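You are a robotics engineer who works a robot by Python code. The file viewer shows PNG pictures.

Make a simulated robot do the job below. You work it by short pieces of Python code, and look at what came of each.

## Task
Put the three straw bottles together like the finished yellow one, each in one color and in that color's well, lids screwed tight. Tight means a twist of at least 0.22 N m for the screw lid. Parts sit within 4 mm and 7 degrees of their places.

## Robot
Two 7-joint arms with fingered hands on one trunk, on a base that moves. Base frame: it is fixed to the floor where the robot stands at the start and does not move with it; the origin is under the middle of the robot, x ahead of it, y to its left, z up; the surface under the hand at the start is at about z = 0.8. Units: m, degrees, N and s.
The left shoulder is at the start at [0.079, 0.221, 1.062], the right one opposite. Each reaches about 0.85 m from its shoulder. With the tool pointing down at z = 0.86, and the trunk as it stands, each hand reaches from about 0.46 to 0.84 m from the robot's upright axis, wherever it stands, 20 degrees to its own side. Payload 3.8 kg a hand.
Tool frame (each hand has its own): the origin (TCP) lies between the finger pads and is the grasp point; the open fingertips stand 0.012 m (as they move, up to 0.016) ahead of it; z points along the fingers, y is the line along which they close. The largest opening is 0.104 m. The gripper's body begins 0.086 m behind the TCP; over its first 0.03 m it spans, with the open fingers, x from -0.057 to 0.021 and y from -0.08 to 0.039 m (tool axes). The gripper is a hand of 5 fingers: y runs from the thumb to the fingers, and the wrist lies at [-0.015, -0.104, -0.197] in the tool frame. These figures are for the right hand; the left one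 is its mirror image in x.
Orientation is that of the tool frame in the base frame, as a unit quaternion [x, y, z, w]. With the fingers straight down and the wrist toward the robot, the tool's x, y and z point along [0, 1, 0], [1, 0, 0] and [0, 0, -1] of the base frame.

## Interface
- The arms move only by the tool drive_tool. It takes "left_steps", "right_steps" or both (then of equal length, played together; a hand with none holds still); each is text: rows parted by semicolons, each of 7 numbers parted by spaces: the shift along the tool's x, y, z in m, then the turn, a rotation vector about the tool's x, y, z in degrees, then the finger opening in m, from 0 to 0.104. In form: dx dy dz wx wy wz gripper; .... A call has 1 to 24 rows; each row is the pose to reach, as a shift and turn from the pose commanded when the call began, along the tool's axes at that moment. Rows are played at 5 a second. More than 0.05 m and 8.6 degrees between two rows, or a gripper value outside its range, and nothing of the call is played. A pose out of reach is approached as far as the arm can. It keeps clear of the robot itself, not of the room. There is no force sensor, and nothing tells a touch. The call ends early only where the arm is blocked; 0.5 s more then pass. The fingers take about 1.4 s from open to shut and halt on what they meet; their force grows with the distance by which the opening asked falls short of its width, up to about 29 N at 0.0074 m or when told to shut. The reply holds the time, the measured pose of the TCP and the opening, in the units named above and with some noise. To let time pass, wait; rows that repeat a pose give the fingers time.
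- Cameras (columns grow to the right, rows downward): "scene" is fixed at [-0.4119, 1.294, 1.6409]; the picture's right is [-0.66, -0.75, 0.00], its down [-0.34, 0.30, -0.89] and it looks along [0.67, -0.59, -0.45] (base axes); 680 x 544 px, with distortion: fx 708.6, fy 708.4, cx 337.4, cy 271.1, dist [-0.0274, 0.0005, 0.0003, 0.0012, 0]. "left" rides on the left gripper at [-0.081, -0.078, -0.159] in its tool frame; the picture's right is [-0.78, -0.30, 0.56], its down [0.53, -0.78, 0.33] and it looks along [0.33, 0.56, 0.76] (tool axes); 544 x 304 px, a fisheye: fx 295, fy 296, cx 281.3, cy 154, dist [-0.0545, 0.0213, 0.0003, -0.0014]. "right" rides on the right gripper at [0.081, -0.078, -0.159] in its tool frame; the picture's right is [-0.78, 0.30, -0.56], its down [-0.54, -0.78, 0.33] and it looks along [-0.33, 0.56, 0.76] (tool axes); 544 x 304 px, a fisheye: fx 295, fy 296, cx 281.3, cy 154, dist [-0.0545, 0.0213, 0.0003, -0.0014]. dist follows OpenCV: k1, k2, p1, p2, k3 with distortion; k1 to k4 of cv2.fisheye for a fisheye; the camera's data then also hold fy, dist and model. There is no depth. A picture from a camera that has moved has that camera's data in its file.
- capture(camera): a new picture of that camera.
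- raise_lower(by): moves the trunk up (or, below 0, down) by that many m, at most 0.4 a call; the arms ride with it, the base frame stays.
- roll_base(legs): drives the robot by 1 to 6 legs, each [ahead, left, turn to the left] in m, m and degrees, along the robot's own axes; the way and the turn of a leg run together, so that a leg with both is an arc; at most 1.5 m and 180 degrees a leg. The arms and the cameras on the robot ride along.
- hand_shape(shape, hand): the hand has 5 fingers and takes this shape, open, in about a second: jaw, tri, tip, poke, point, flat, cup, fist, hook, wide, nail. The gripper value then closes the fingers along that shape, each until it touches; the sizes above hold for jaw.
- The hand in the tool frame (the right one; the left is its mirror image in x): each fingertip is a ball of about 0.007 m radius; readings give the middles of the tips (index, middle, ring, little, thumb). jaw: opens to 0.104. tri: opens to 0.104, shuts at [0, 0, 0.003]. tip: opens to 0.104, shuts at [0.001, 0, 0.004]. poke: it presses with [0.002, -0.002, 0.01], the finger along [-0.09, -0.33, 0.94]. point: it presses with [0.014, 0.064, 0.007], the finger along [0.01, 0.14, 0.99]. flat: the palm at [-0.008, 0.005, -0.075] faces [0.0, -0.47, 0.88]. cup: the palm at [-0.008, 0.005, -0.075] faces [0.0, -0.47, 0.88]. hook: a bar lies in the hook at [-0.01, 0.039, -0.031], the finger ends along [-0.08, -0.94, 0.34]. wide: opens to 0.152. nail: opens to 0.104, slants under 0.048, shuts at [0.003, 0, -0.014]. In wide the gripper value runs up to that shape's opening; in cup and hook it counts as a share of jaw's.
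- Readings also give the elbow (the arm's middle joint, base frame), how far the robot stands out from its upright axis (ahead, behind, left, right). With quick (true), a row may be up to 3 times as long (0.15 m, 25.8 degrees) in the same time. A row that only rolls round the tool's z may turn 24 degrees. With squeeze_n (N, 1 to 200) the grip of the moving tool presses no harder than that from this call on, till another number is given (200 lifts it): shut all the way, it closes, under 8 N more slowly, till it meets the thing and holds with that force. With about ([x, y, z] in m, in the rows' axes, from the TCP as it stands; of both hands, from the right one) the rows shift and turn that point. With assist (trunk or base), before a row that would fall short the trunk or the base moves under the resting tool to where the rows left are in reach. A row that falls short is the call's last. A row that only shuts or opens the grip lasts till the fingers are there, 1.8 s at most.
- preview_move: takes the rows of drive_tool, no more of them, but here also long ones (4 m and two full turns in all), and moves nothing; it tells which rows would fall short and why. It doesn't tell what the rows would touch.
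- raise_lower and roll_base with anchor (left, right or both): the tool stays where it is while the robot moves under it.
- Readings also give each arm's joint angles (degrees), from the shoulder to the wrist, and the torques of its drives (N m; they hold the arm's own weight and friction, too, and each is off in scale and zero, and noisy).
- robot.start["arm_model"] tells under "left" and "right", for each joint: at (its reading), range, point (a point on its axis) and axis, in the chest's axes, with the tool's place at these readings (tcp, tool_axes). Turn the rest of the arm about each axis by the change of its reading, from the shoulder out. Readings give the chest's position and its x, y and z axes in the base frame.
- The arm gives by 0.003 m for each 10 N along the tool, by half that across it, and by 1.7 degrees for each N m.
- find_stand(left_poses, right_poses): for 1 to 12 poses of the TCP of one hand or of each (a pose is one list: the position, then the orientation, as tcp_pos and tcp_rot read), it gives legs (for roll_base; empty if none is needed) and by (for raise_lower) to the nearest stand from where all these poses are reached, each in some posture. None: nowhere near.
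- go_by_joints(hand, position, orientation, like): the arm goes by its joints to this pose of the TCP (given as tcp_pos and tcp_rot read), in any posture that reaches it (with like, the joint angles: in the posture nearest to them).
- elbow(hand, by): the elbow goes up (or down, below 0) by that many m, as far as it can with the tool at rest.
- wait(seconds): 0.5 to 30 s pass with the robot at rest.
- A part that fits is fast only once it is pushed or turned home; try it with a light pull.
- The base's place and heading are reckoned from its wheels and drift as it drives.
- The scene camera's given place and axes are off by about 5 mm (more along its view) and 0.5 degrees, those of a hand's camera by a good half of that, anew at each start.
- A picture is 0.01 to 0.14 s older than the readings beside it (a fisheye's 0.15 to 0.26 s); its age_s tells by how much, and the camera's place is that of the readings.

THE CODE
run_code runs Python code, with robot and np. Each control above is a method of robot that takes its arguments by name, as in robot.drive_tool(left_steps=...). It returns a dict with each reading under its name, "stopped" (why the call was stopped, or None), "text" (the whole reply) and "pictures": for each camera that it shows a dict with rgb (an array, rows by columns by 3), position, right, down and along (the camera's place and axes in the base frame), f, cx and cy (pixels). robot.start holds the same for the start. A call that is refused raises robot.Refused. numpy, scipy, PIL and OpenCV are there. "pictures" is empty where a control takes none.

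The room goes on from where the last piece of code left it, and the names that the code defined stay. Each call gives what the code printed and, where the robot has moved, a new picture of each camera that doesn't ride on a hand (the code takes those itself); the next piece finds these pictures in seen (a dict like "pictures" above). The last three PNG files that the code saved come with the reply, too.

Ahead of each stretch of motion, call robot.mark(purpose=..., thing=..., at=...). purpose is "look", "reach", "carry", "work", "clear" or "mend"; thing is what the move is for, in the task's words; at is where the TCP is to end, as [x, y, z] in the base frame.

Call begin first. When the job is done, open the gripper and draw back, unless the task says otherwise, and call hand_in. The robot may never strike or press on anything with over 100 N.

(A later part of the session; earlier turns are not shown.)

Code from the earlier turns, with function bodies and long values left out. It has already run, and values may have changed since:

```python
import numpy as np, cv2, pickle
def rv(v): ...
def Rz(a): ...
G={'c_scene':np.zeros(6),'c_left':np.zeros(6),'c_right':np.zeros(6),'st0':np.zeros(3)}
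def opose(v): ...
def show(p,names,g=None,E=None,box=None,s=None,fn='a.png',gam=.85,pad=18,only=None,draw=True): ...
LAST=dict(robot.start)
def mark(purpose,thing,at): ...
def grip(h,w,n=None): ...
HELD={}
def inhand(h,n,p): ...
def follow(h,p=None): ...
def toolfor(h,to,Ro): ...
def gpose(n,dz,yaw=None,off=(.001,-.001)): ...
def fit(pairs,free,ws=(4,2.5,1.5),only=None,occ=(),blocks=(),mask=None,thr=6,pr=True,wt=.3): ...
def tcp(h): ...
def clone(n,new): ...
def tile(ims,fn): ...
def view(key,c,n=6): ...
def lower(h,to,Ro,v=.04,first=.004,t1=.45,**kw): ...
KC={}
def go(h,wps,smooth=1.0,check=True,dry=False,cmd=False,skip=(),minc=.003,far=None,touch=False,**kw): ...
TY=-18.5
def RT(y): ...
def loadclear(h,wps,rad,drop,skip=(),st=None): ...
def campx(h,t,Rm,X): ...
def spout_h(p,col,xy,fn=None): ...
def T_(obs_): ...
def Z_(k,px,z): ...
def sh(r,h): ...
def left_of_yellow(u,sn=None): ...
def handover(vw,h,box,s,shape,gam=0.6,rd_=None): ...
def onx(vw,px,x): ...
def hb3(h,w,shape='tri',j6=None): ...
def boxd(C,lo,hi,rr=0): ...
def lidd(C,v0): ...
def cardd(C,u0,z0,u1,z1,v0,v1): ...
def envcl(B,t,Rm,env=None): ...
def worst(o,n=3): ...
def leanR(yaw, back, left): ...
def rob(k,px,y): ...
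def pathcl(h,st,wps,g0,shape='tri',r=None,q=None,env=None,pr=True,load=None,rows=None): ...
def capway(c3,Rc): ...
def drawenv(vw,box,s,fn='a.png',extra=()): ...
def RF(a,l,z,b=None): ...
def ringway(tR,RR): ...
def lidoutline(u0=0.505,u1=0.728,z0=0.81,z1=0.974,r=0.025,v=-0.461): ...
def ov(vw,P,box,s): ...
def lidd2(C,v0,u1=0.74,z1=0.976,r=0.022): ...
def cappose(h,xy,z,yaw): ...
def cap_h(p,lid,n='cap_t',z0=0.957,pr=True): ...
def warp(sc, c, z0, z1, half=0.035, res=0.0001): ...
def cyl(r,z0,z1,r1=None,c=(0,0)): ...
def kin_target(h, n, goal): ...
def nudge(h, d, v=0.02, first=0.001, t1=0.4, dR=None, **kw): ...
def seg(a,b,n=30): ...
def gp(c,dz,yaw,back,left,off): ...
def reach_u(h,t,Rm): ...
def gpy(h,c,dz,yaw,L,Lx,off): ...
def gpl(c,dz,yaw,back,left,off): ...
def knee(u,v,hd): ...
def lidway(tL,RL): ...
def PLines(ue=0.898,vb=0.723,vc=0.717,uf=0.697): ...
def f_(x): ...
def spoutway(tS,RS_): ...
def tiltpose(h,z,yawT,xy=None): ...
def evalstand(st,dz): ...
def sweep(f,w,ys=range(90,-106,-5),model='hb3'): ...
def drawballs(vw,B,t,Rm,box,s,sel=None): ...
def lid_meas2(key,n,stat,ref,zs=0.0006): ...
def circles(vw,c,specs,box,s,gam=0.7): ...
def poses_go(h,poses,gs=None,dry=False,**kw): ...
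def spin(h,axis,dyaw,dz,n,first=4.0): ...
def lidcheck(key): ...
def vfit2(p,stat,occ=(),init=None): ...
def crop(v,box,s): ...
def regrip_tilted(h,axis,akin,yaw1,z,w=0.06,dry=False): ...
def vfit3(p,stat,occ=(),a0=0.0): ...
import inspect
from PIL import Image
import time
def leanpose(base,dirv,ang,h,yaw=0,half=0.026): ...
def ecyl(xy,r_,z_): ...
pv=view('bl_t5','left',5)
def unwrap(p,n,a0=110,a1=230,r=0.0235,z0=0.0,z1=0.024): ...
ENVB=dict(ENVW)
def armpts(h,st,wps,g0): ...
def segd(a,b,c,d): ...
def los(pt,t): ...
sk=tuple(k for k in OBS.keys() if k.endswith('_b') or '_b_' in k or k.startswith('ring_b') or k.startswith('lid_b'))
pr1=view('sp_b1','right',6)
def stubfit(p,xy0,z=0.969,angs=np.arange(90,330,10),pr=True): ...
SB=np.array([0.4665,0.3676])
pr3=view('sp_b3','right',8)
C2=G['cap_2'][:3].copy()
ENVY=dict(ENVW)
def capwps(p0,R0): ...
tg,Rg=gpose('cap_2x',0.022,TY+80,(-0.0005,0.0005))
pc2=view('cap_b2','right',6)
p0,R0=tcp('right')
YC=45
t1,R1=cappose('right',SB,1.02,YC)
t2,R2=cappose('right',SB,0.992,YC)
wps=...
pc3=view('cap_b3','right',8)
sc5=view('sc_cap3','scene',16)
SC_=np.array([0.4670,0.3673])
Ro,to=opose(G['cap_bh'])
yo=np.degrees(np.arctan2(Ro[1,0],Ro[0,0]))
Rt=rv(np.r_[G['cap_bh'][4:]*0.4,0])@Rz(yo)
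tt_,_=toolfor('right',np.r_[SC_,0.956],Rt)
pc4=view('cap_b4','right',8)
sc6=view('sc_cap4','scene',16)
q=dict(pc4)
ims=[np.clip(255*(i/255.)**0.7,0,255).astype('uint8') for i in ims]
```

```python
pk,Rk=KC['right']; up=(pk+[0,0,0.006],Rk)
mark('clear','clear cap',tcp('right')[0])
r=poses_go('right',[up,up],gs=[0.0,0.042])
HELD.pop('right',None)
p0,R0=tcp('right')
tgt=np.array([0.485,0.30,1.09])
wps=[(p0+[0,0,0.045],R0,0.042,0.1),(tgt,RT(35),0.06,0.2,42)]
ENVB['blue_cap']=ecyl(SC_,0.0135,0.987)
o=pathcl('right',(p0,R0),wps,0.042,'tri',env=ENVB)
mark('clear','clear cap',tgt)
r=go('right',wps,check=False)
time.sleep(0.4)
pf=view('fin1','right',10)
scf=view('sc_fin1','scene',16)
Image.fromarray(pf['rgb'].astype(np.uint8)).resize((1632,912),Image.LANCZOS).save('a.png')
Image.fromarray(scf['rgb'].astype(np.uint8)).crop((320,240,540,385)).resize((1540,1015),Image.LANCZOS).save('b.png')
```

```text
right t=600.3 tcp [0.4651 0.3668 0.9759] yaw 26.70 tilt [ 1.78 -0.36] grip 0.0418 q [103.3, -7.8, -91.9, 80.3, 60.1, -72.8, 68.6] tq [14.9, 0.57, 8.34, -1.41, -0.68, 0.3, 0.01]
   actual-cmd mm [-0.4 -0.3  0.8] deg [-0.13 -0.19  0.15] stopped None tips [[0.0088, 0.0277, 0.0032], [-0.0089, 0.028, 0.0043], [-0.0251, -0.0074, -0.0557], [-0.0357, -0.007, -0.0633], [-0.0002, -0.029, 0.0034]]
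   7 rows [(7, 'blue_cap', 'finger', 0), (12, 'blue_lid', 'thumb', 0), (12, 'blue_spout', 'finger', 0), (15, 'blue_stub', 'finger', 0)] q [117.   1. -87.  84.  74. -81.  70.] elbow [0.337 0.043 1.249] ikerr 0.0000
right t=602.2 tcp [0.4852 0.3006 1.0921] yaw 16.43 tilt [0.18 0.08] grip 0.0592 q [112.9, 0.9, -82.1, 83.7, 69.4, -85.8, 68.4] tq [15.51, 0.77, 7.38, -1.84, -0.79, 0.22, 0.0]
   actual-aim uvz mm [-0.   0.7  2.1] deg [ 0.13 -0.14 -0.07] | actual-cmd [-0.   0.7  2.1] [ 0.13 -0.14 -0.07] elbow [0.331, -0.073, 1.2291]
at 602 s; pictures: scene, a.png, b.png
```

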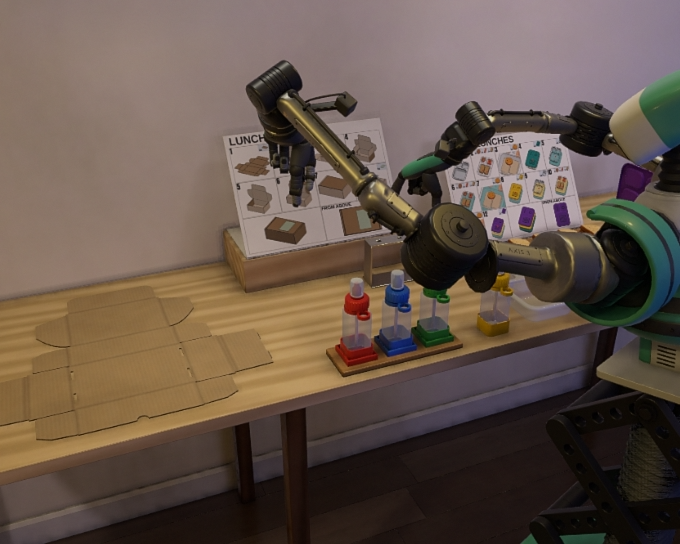

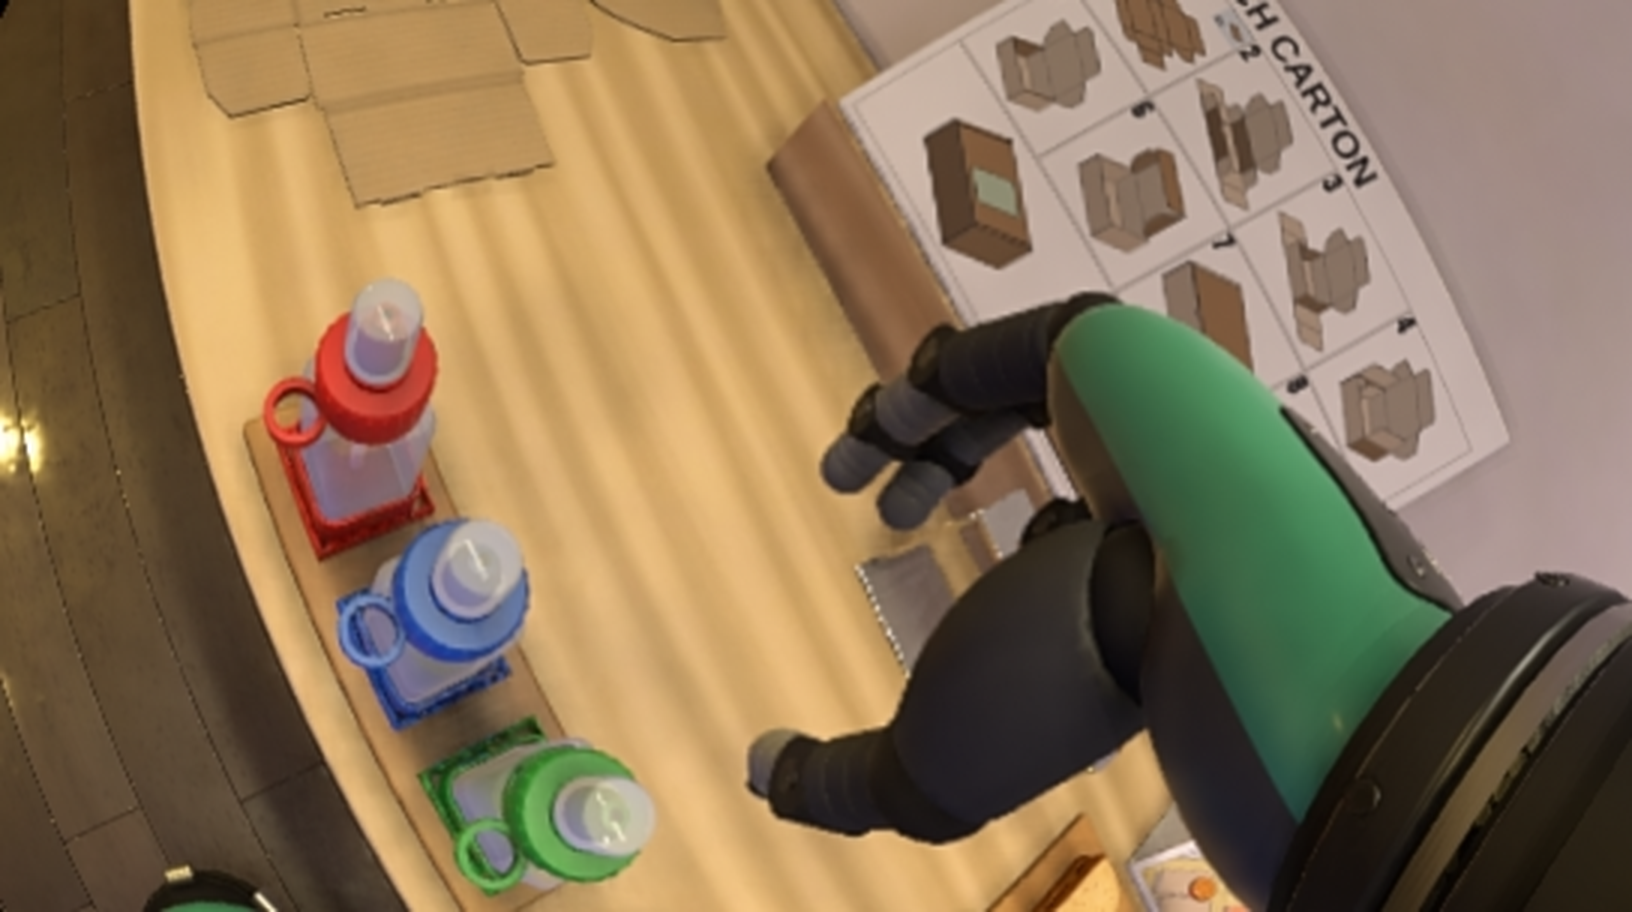

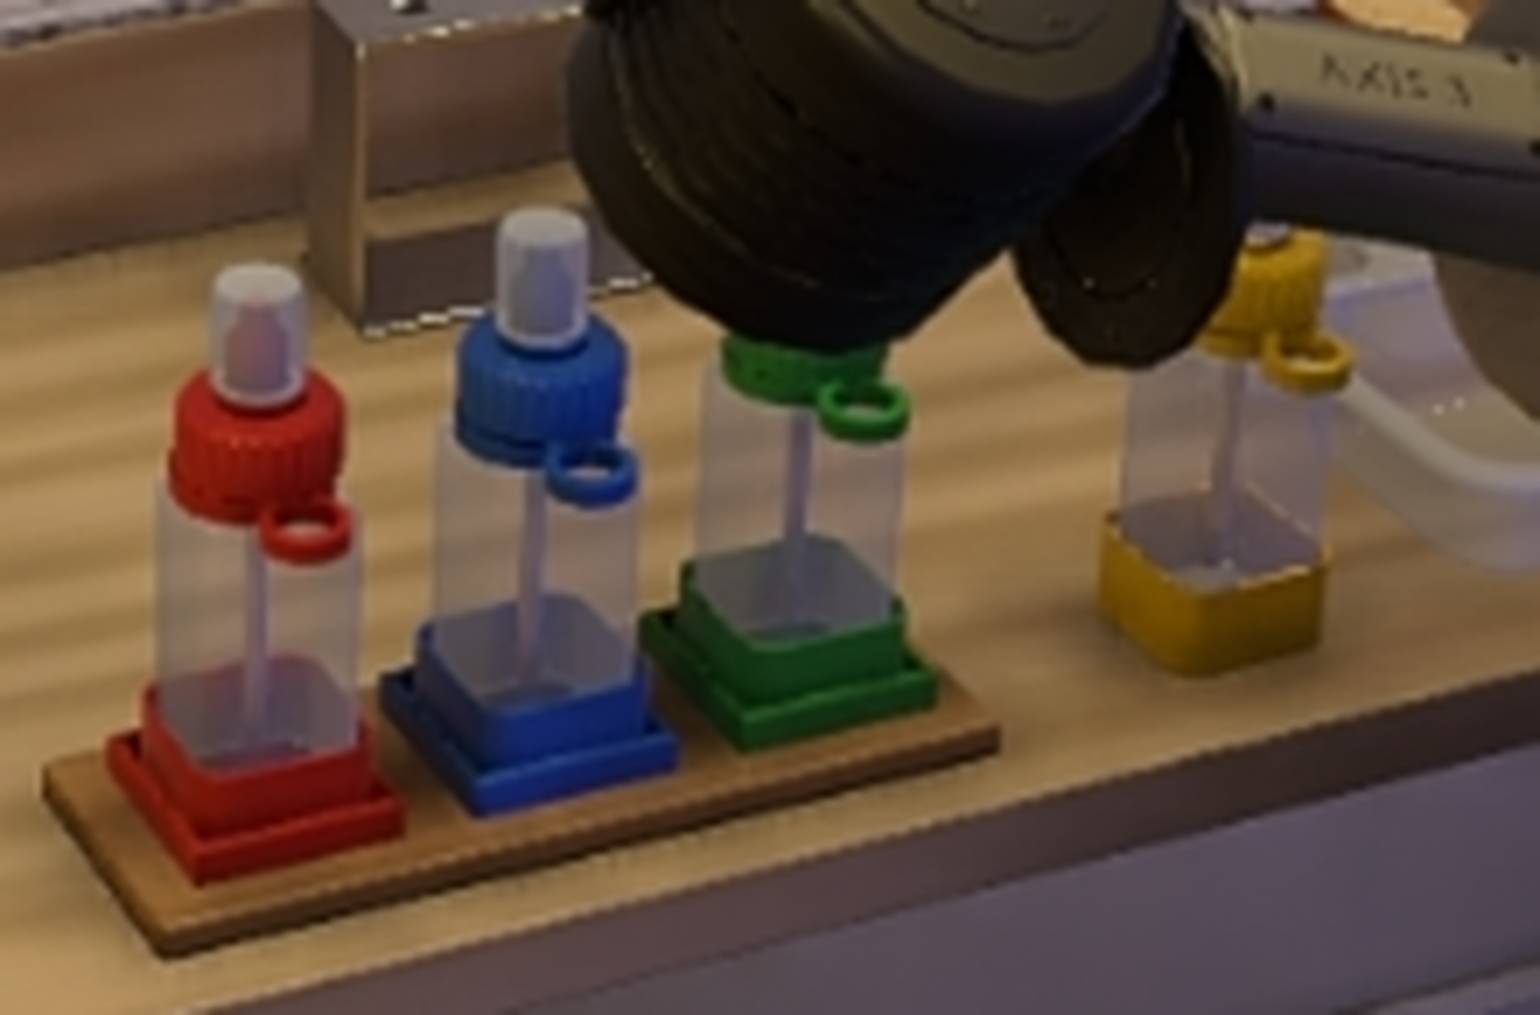

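```python
E=vfit2(pf,['well_r','well_b','well_g','lid_r2','lid_g2'],occ=['lid_bq','cap_r2','cap_g2','cap_bq','ring_bq','ring_r4','ring_g2'])
names={}
for c,(l,rg,cp) in {'r':('lid_r2','ring_r4','cap_r2'),'b':('lid_bq','ring_bq','cap_bq'),'g':('lid_g2','ring_g2','cap_g2')}.items():
    L=clone(l,'lid_F'+c); Rg_=clone(rg,'ring_F'+c); Cp=clone(cp,'cap_F'+c)
    vs=[(pf,[L,Rg_,Cp])]+([(scf,[L,Rg_,Cp])] if c!='g' else [])
    zs=0.002 if c!='g' else 0.0005
    for it in range(2):
        E=fit(vs,{L:(None,[0.002,0.002,zs,0,0.002,0.002]),Rg_:(None,[0.002,0.002,zs,0.1,0.002,0.002]),Cp:(None,[0.002,0.002,zs,0,0.01,0.01])},ws=(3,2,1.2),wt=0.1,thr=3,pr=it==1,only={'cap':['out']})
    lp=G[Rg_][:2]+0.035*np.array([np.cos(G[Rg_][3]),np.sin(G[Rg_][3])]); d=lp-G[L][:2]
    print(c,'loop direction from lid axis',np.degrees(np.arctan2(d[1],d[0])).round(1),'lid-well mm',((G[L][:2]-G['well_'+c][:2])*1000).round(1))
    names[c]=[L,Rg_,Cp]
show(pf,sum(names.values(),[])+['well_r','well_b','well_g'],box=(60,80,240,304),s=5,fn='a.png')
ims=[warp(scf,c,0.795,1.0,0.04,0.0002) for c in [G['lid_Fr'][:2],G['lid_Fb'][:2],G['lid_Fg'][:2],G['lid_y'][:2]]]
ims=[np.clip(255*(i/255.)**0.7,0,255).astype('uint8') for i in ims]
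tile(ims,'b.png')
```

```text
med res 0.384 n 314
v_fin1 [-1.2 -0.3  0.3] [-0.01 -0.    0.22] sd [0.6 0.7 0.5] [0.09 0.1  0.08]
med res 0.208 n 571
lid_Fr [0.4969 0.4503 0.9311] [ 0.   -0.   -0.04] moved [-0.  -0.1  0.2] sd [0.3  0.24 0.58] [0.   0.11 0.11]
ring_Fr [0.4994 0.452  0.922 ] [162.87   0.19   0.16] moved [ 0. -0.  0.] sd [0.21 0.23 0.4 ] [0.5  0.11 0.11]
cap_Fr [0.4976 0.4512 0.9573] [0.   0.05 0.33] moved [-0.1 -0.   0.1] sd [0.34 0.29 0.63] [0.   0.53 0.53]
r loop direction from lid axis 158.8 lid-well mm [ 0.2 -1.2]
med res 0.270 n 576
lid_Fb [0.4665 0.3666 0.9315] [ 0.    0.01 -0.  ] moved [-0.   0.   0.2] sd [0.29 0.2  0.58] [0.   0.11 0.11]
ring_Fb [0.467  0.3676 0.922 ] [160.74   0.    -0.01] moved [ 0.1 -0.1  0. ] sd [0.2  0.22 0.43] [0.54 0.11 0.11]
cap_Fb [0.4675 0.3667 0.9571] [ 0.   -0.04  0.03] moved [-0.1 -0.   0.2] sd [0.33 0.26 0.79] [0.   0.51 0.51]
b loop direction from lid axis 158.9 lid-well mm [-1.4  0.4]
med res 0.297 n 406
lid_Fg [0.4373 0.2835 0.9303] [ 0.    0.05 -0.02] moved [-0.1  1.   0.1] sd [0.25 0.24 0.49] [0.   0.11 0.11]
ring_Fg [0.4388 0.2824 0.9215] [161.15   0.52   0.01] moved [-0.  0.  0.] sd [0.2  0.22 0.48] [0.53 0.11 0.11]
cap_Fg [0.4385 0.2817 0.9559] [ 0.   -0.03 -0.01] moved [ 0. -0. -0.] sd [0.26 0.27 0.49] [0.   0.51 0.51]
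g loop direction from lid axis 162.1 lid-well mm [-1.6  2.5]
at 602 s; pictures: a.png, b.png
```

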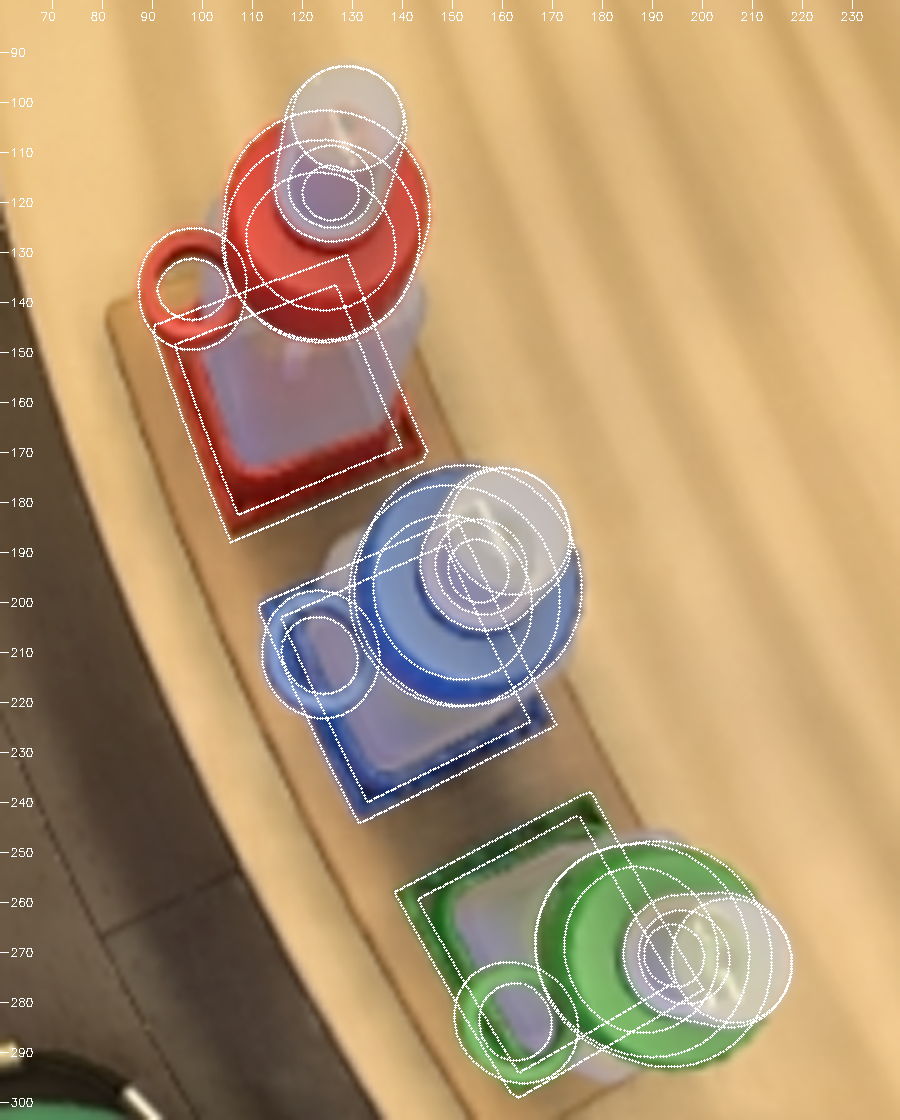

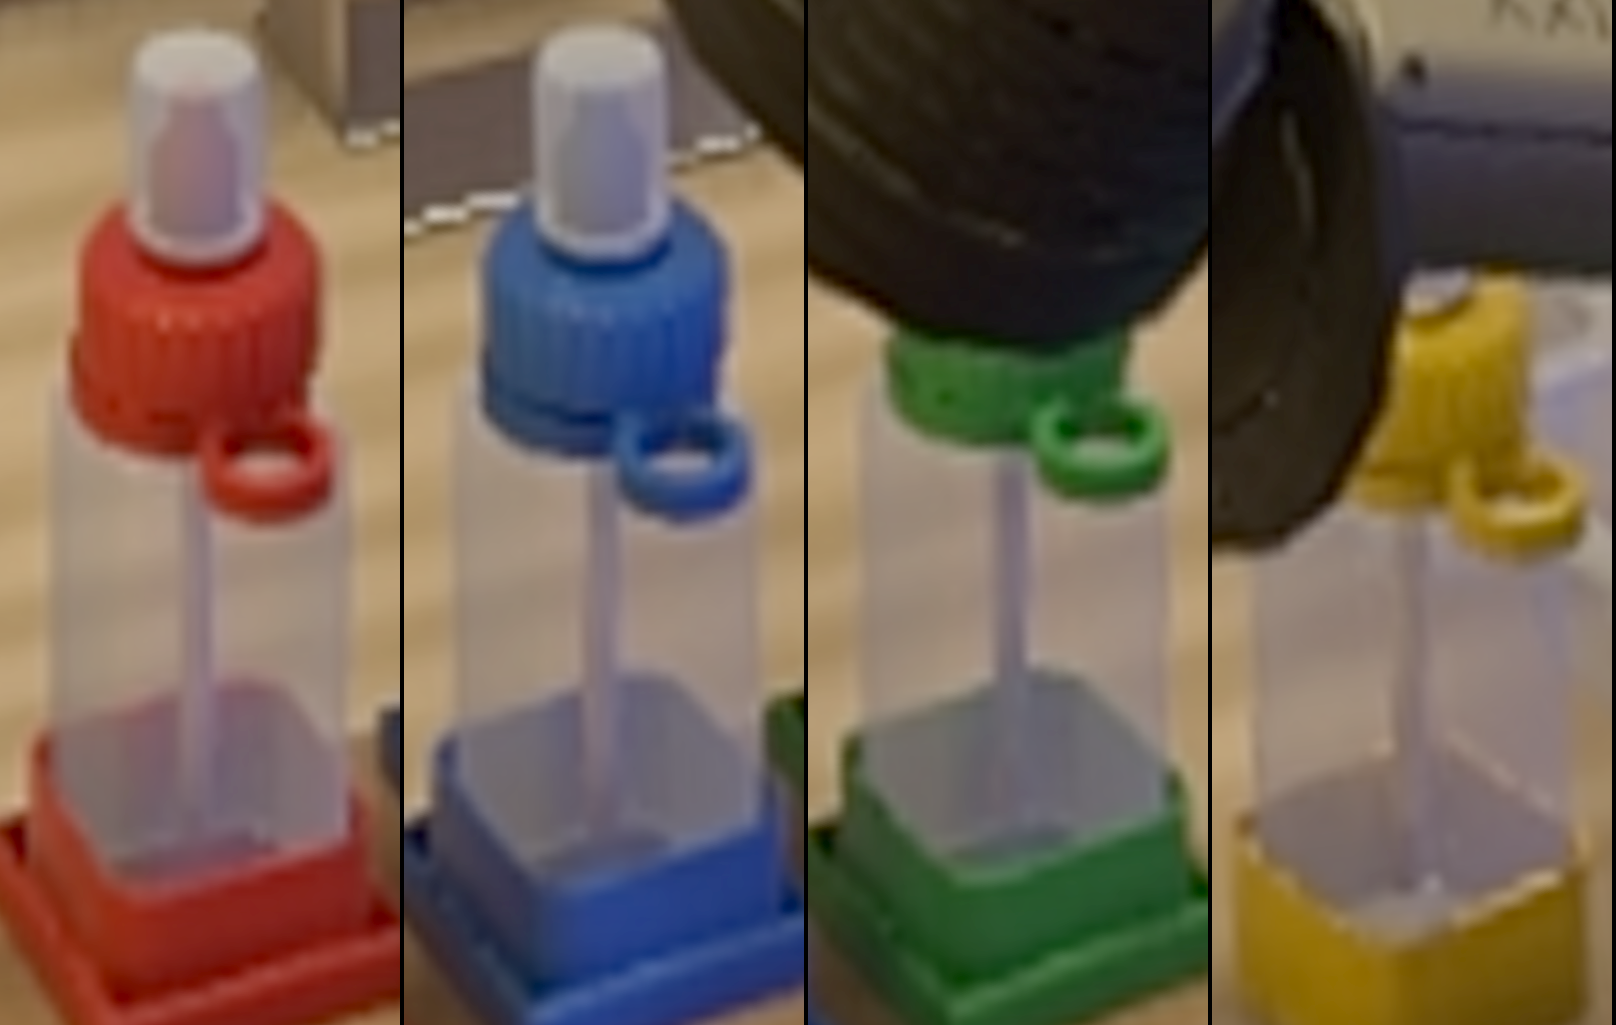

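```python
out=[]
for p_,nm in [(pv,'before'),(pr1,'pr1'),(pr3,'pr3'),(pc3,'pc3')]:
    clone('lid_bq','lid_ck'); clone('ring_bq','ring_ck')
    if nm=='before': G['lid_ck'][:2]=[0.468,0.3658]; G['ring_ck'][:2]=[0.469,0.3677]
    for it in range(2):
        E=fit([(p_,['lid_ck','ring_ck'])],{'lid_ck':(None,[0.002,0.002,0.0003,0,0.001,0.001]),'ring_ck':(None,[0.002,0.002,0.0003,0.1,0.001,0.001])},ws=(3,2,1.5),wt=0.08,pr=False)
    lp=G['ring_ck'][:2]+0.035*np.array([np.cos(G['ring_ck'][3]),np.sin(G['ring_ck'][3])]); d=lp-G['lid_ck'][:2]
    print(nm,np.degrees(G['ring_ck'][3]).round(1),np.degrees(np.arctan2(d[1],d[0])).round(1))
    out.append(unwrap(p_,'lid_ck',110,230))
Image.fromarray(np.vstack([np.vstack([i,np.zeros((6,i.shape[1]),'uint8')]) for i in out])).save('b.png')
```

```text
before 160.2 156.7
pr1 161.8 158.3
pr3 161.7 158.2
pc3 160.2 158.4
at 602 s; pictures: b.png
```

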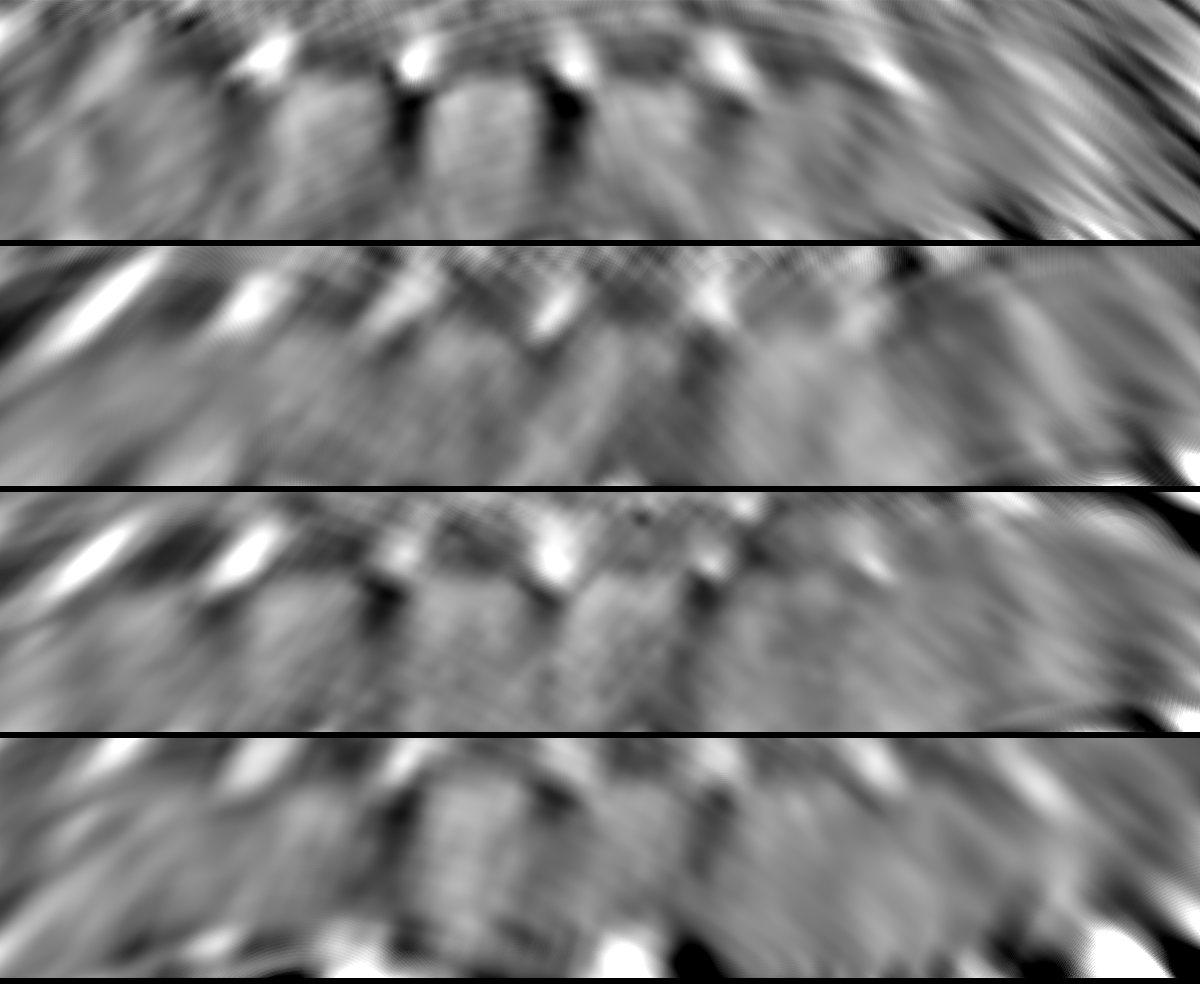

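```python
tgt=RF(0.45,-0.2,1.11)
mark('clear','straw bottles',tgt)
r=go('right',[(tgt,RT(5),0.08,0.25,42)],skip=sk+('cap_2',))
scf=view('sc_fin2','scene',10)
s0=robot.start['pictures']['scene']['rgb'] if 'pictures' in robot.start else None
a=scf['rgb'].astype(np.uint8)
Image.fromarray(np.hstack([s0,a])).save('a.png')
Image.fromarray(a).crop((320,240,540,385)).resize((1540,1015),Image.LANCZOS).save('b.png')
print(LAST['left_grip_width'],LAST['right_grip_width'])
```

```text
clear: {} elbow end [ 0.205 -0.345  1.206] q [116.  62. -80. 126.  76. -98.  75.] ikerr 0.0000
right t=604.6 tcp [ 0.4561 -0.0641  1.1085] yaw -13.44 tilt [0.05 0.03] grip 0.0801 q [108.1, 61.4, -70.6, 126.4, 73.8, -102.0, 73.9] tq [11.14, -1.63, 7.06, -2.51, -0.8, 0.17, 0.04]
   actual-aim uvz mm [-0.6 -0.6 -1.5] deg [ 0.04 -0.04  0.06] | actual-cmd [-0.6 -0.6 -1.5] [ 0.04 -0.04  0.06] elbow [0.214, -0.3425, 1.1869]
0.0559 0.0801
at 605 s; pictures: scene, a.png, b.png
```

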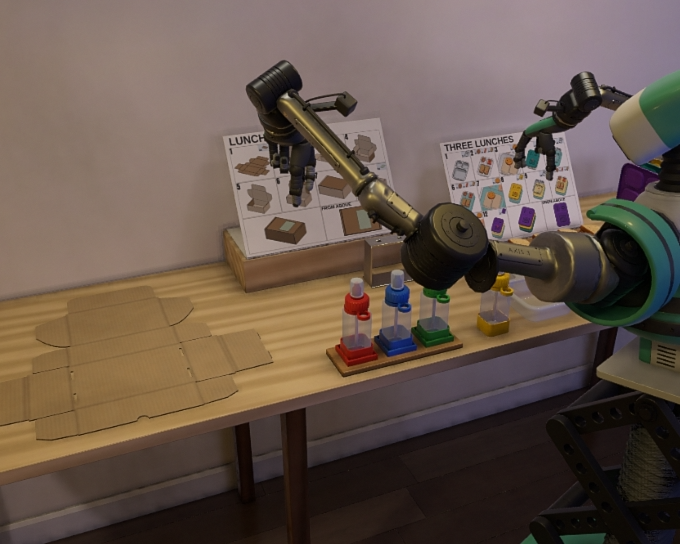

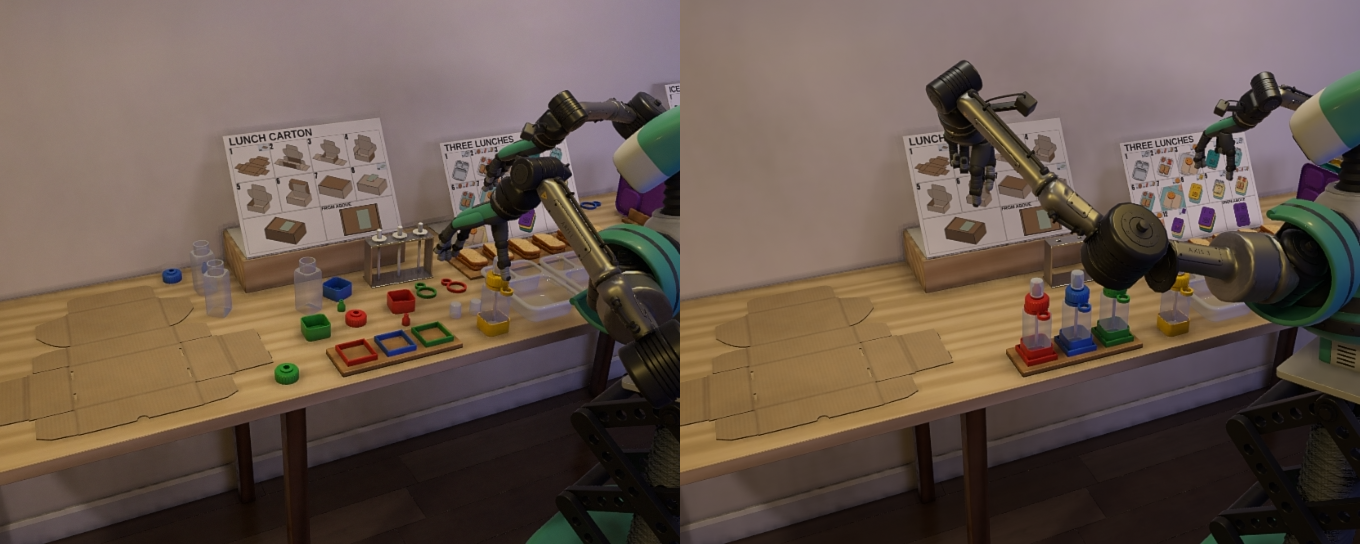

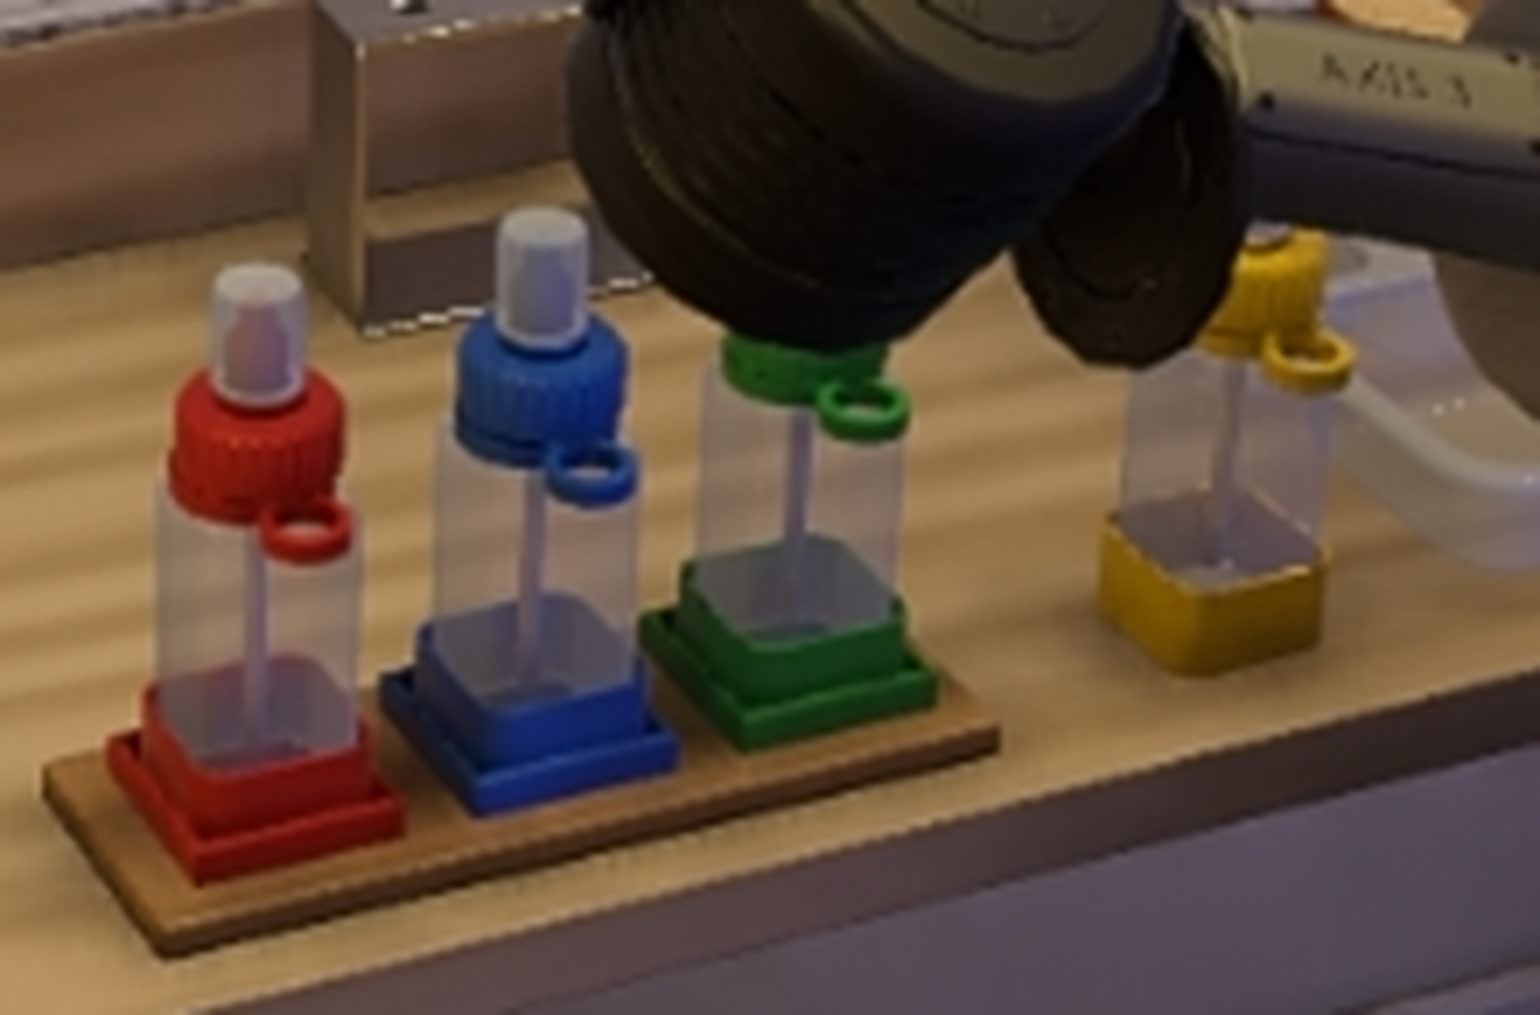

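Request:
hand_in()

```text
Handed in.
```

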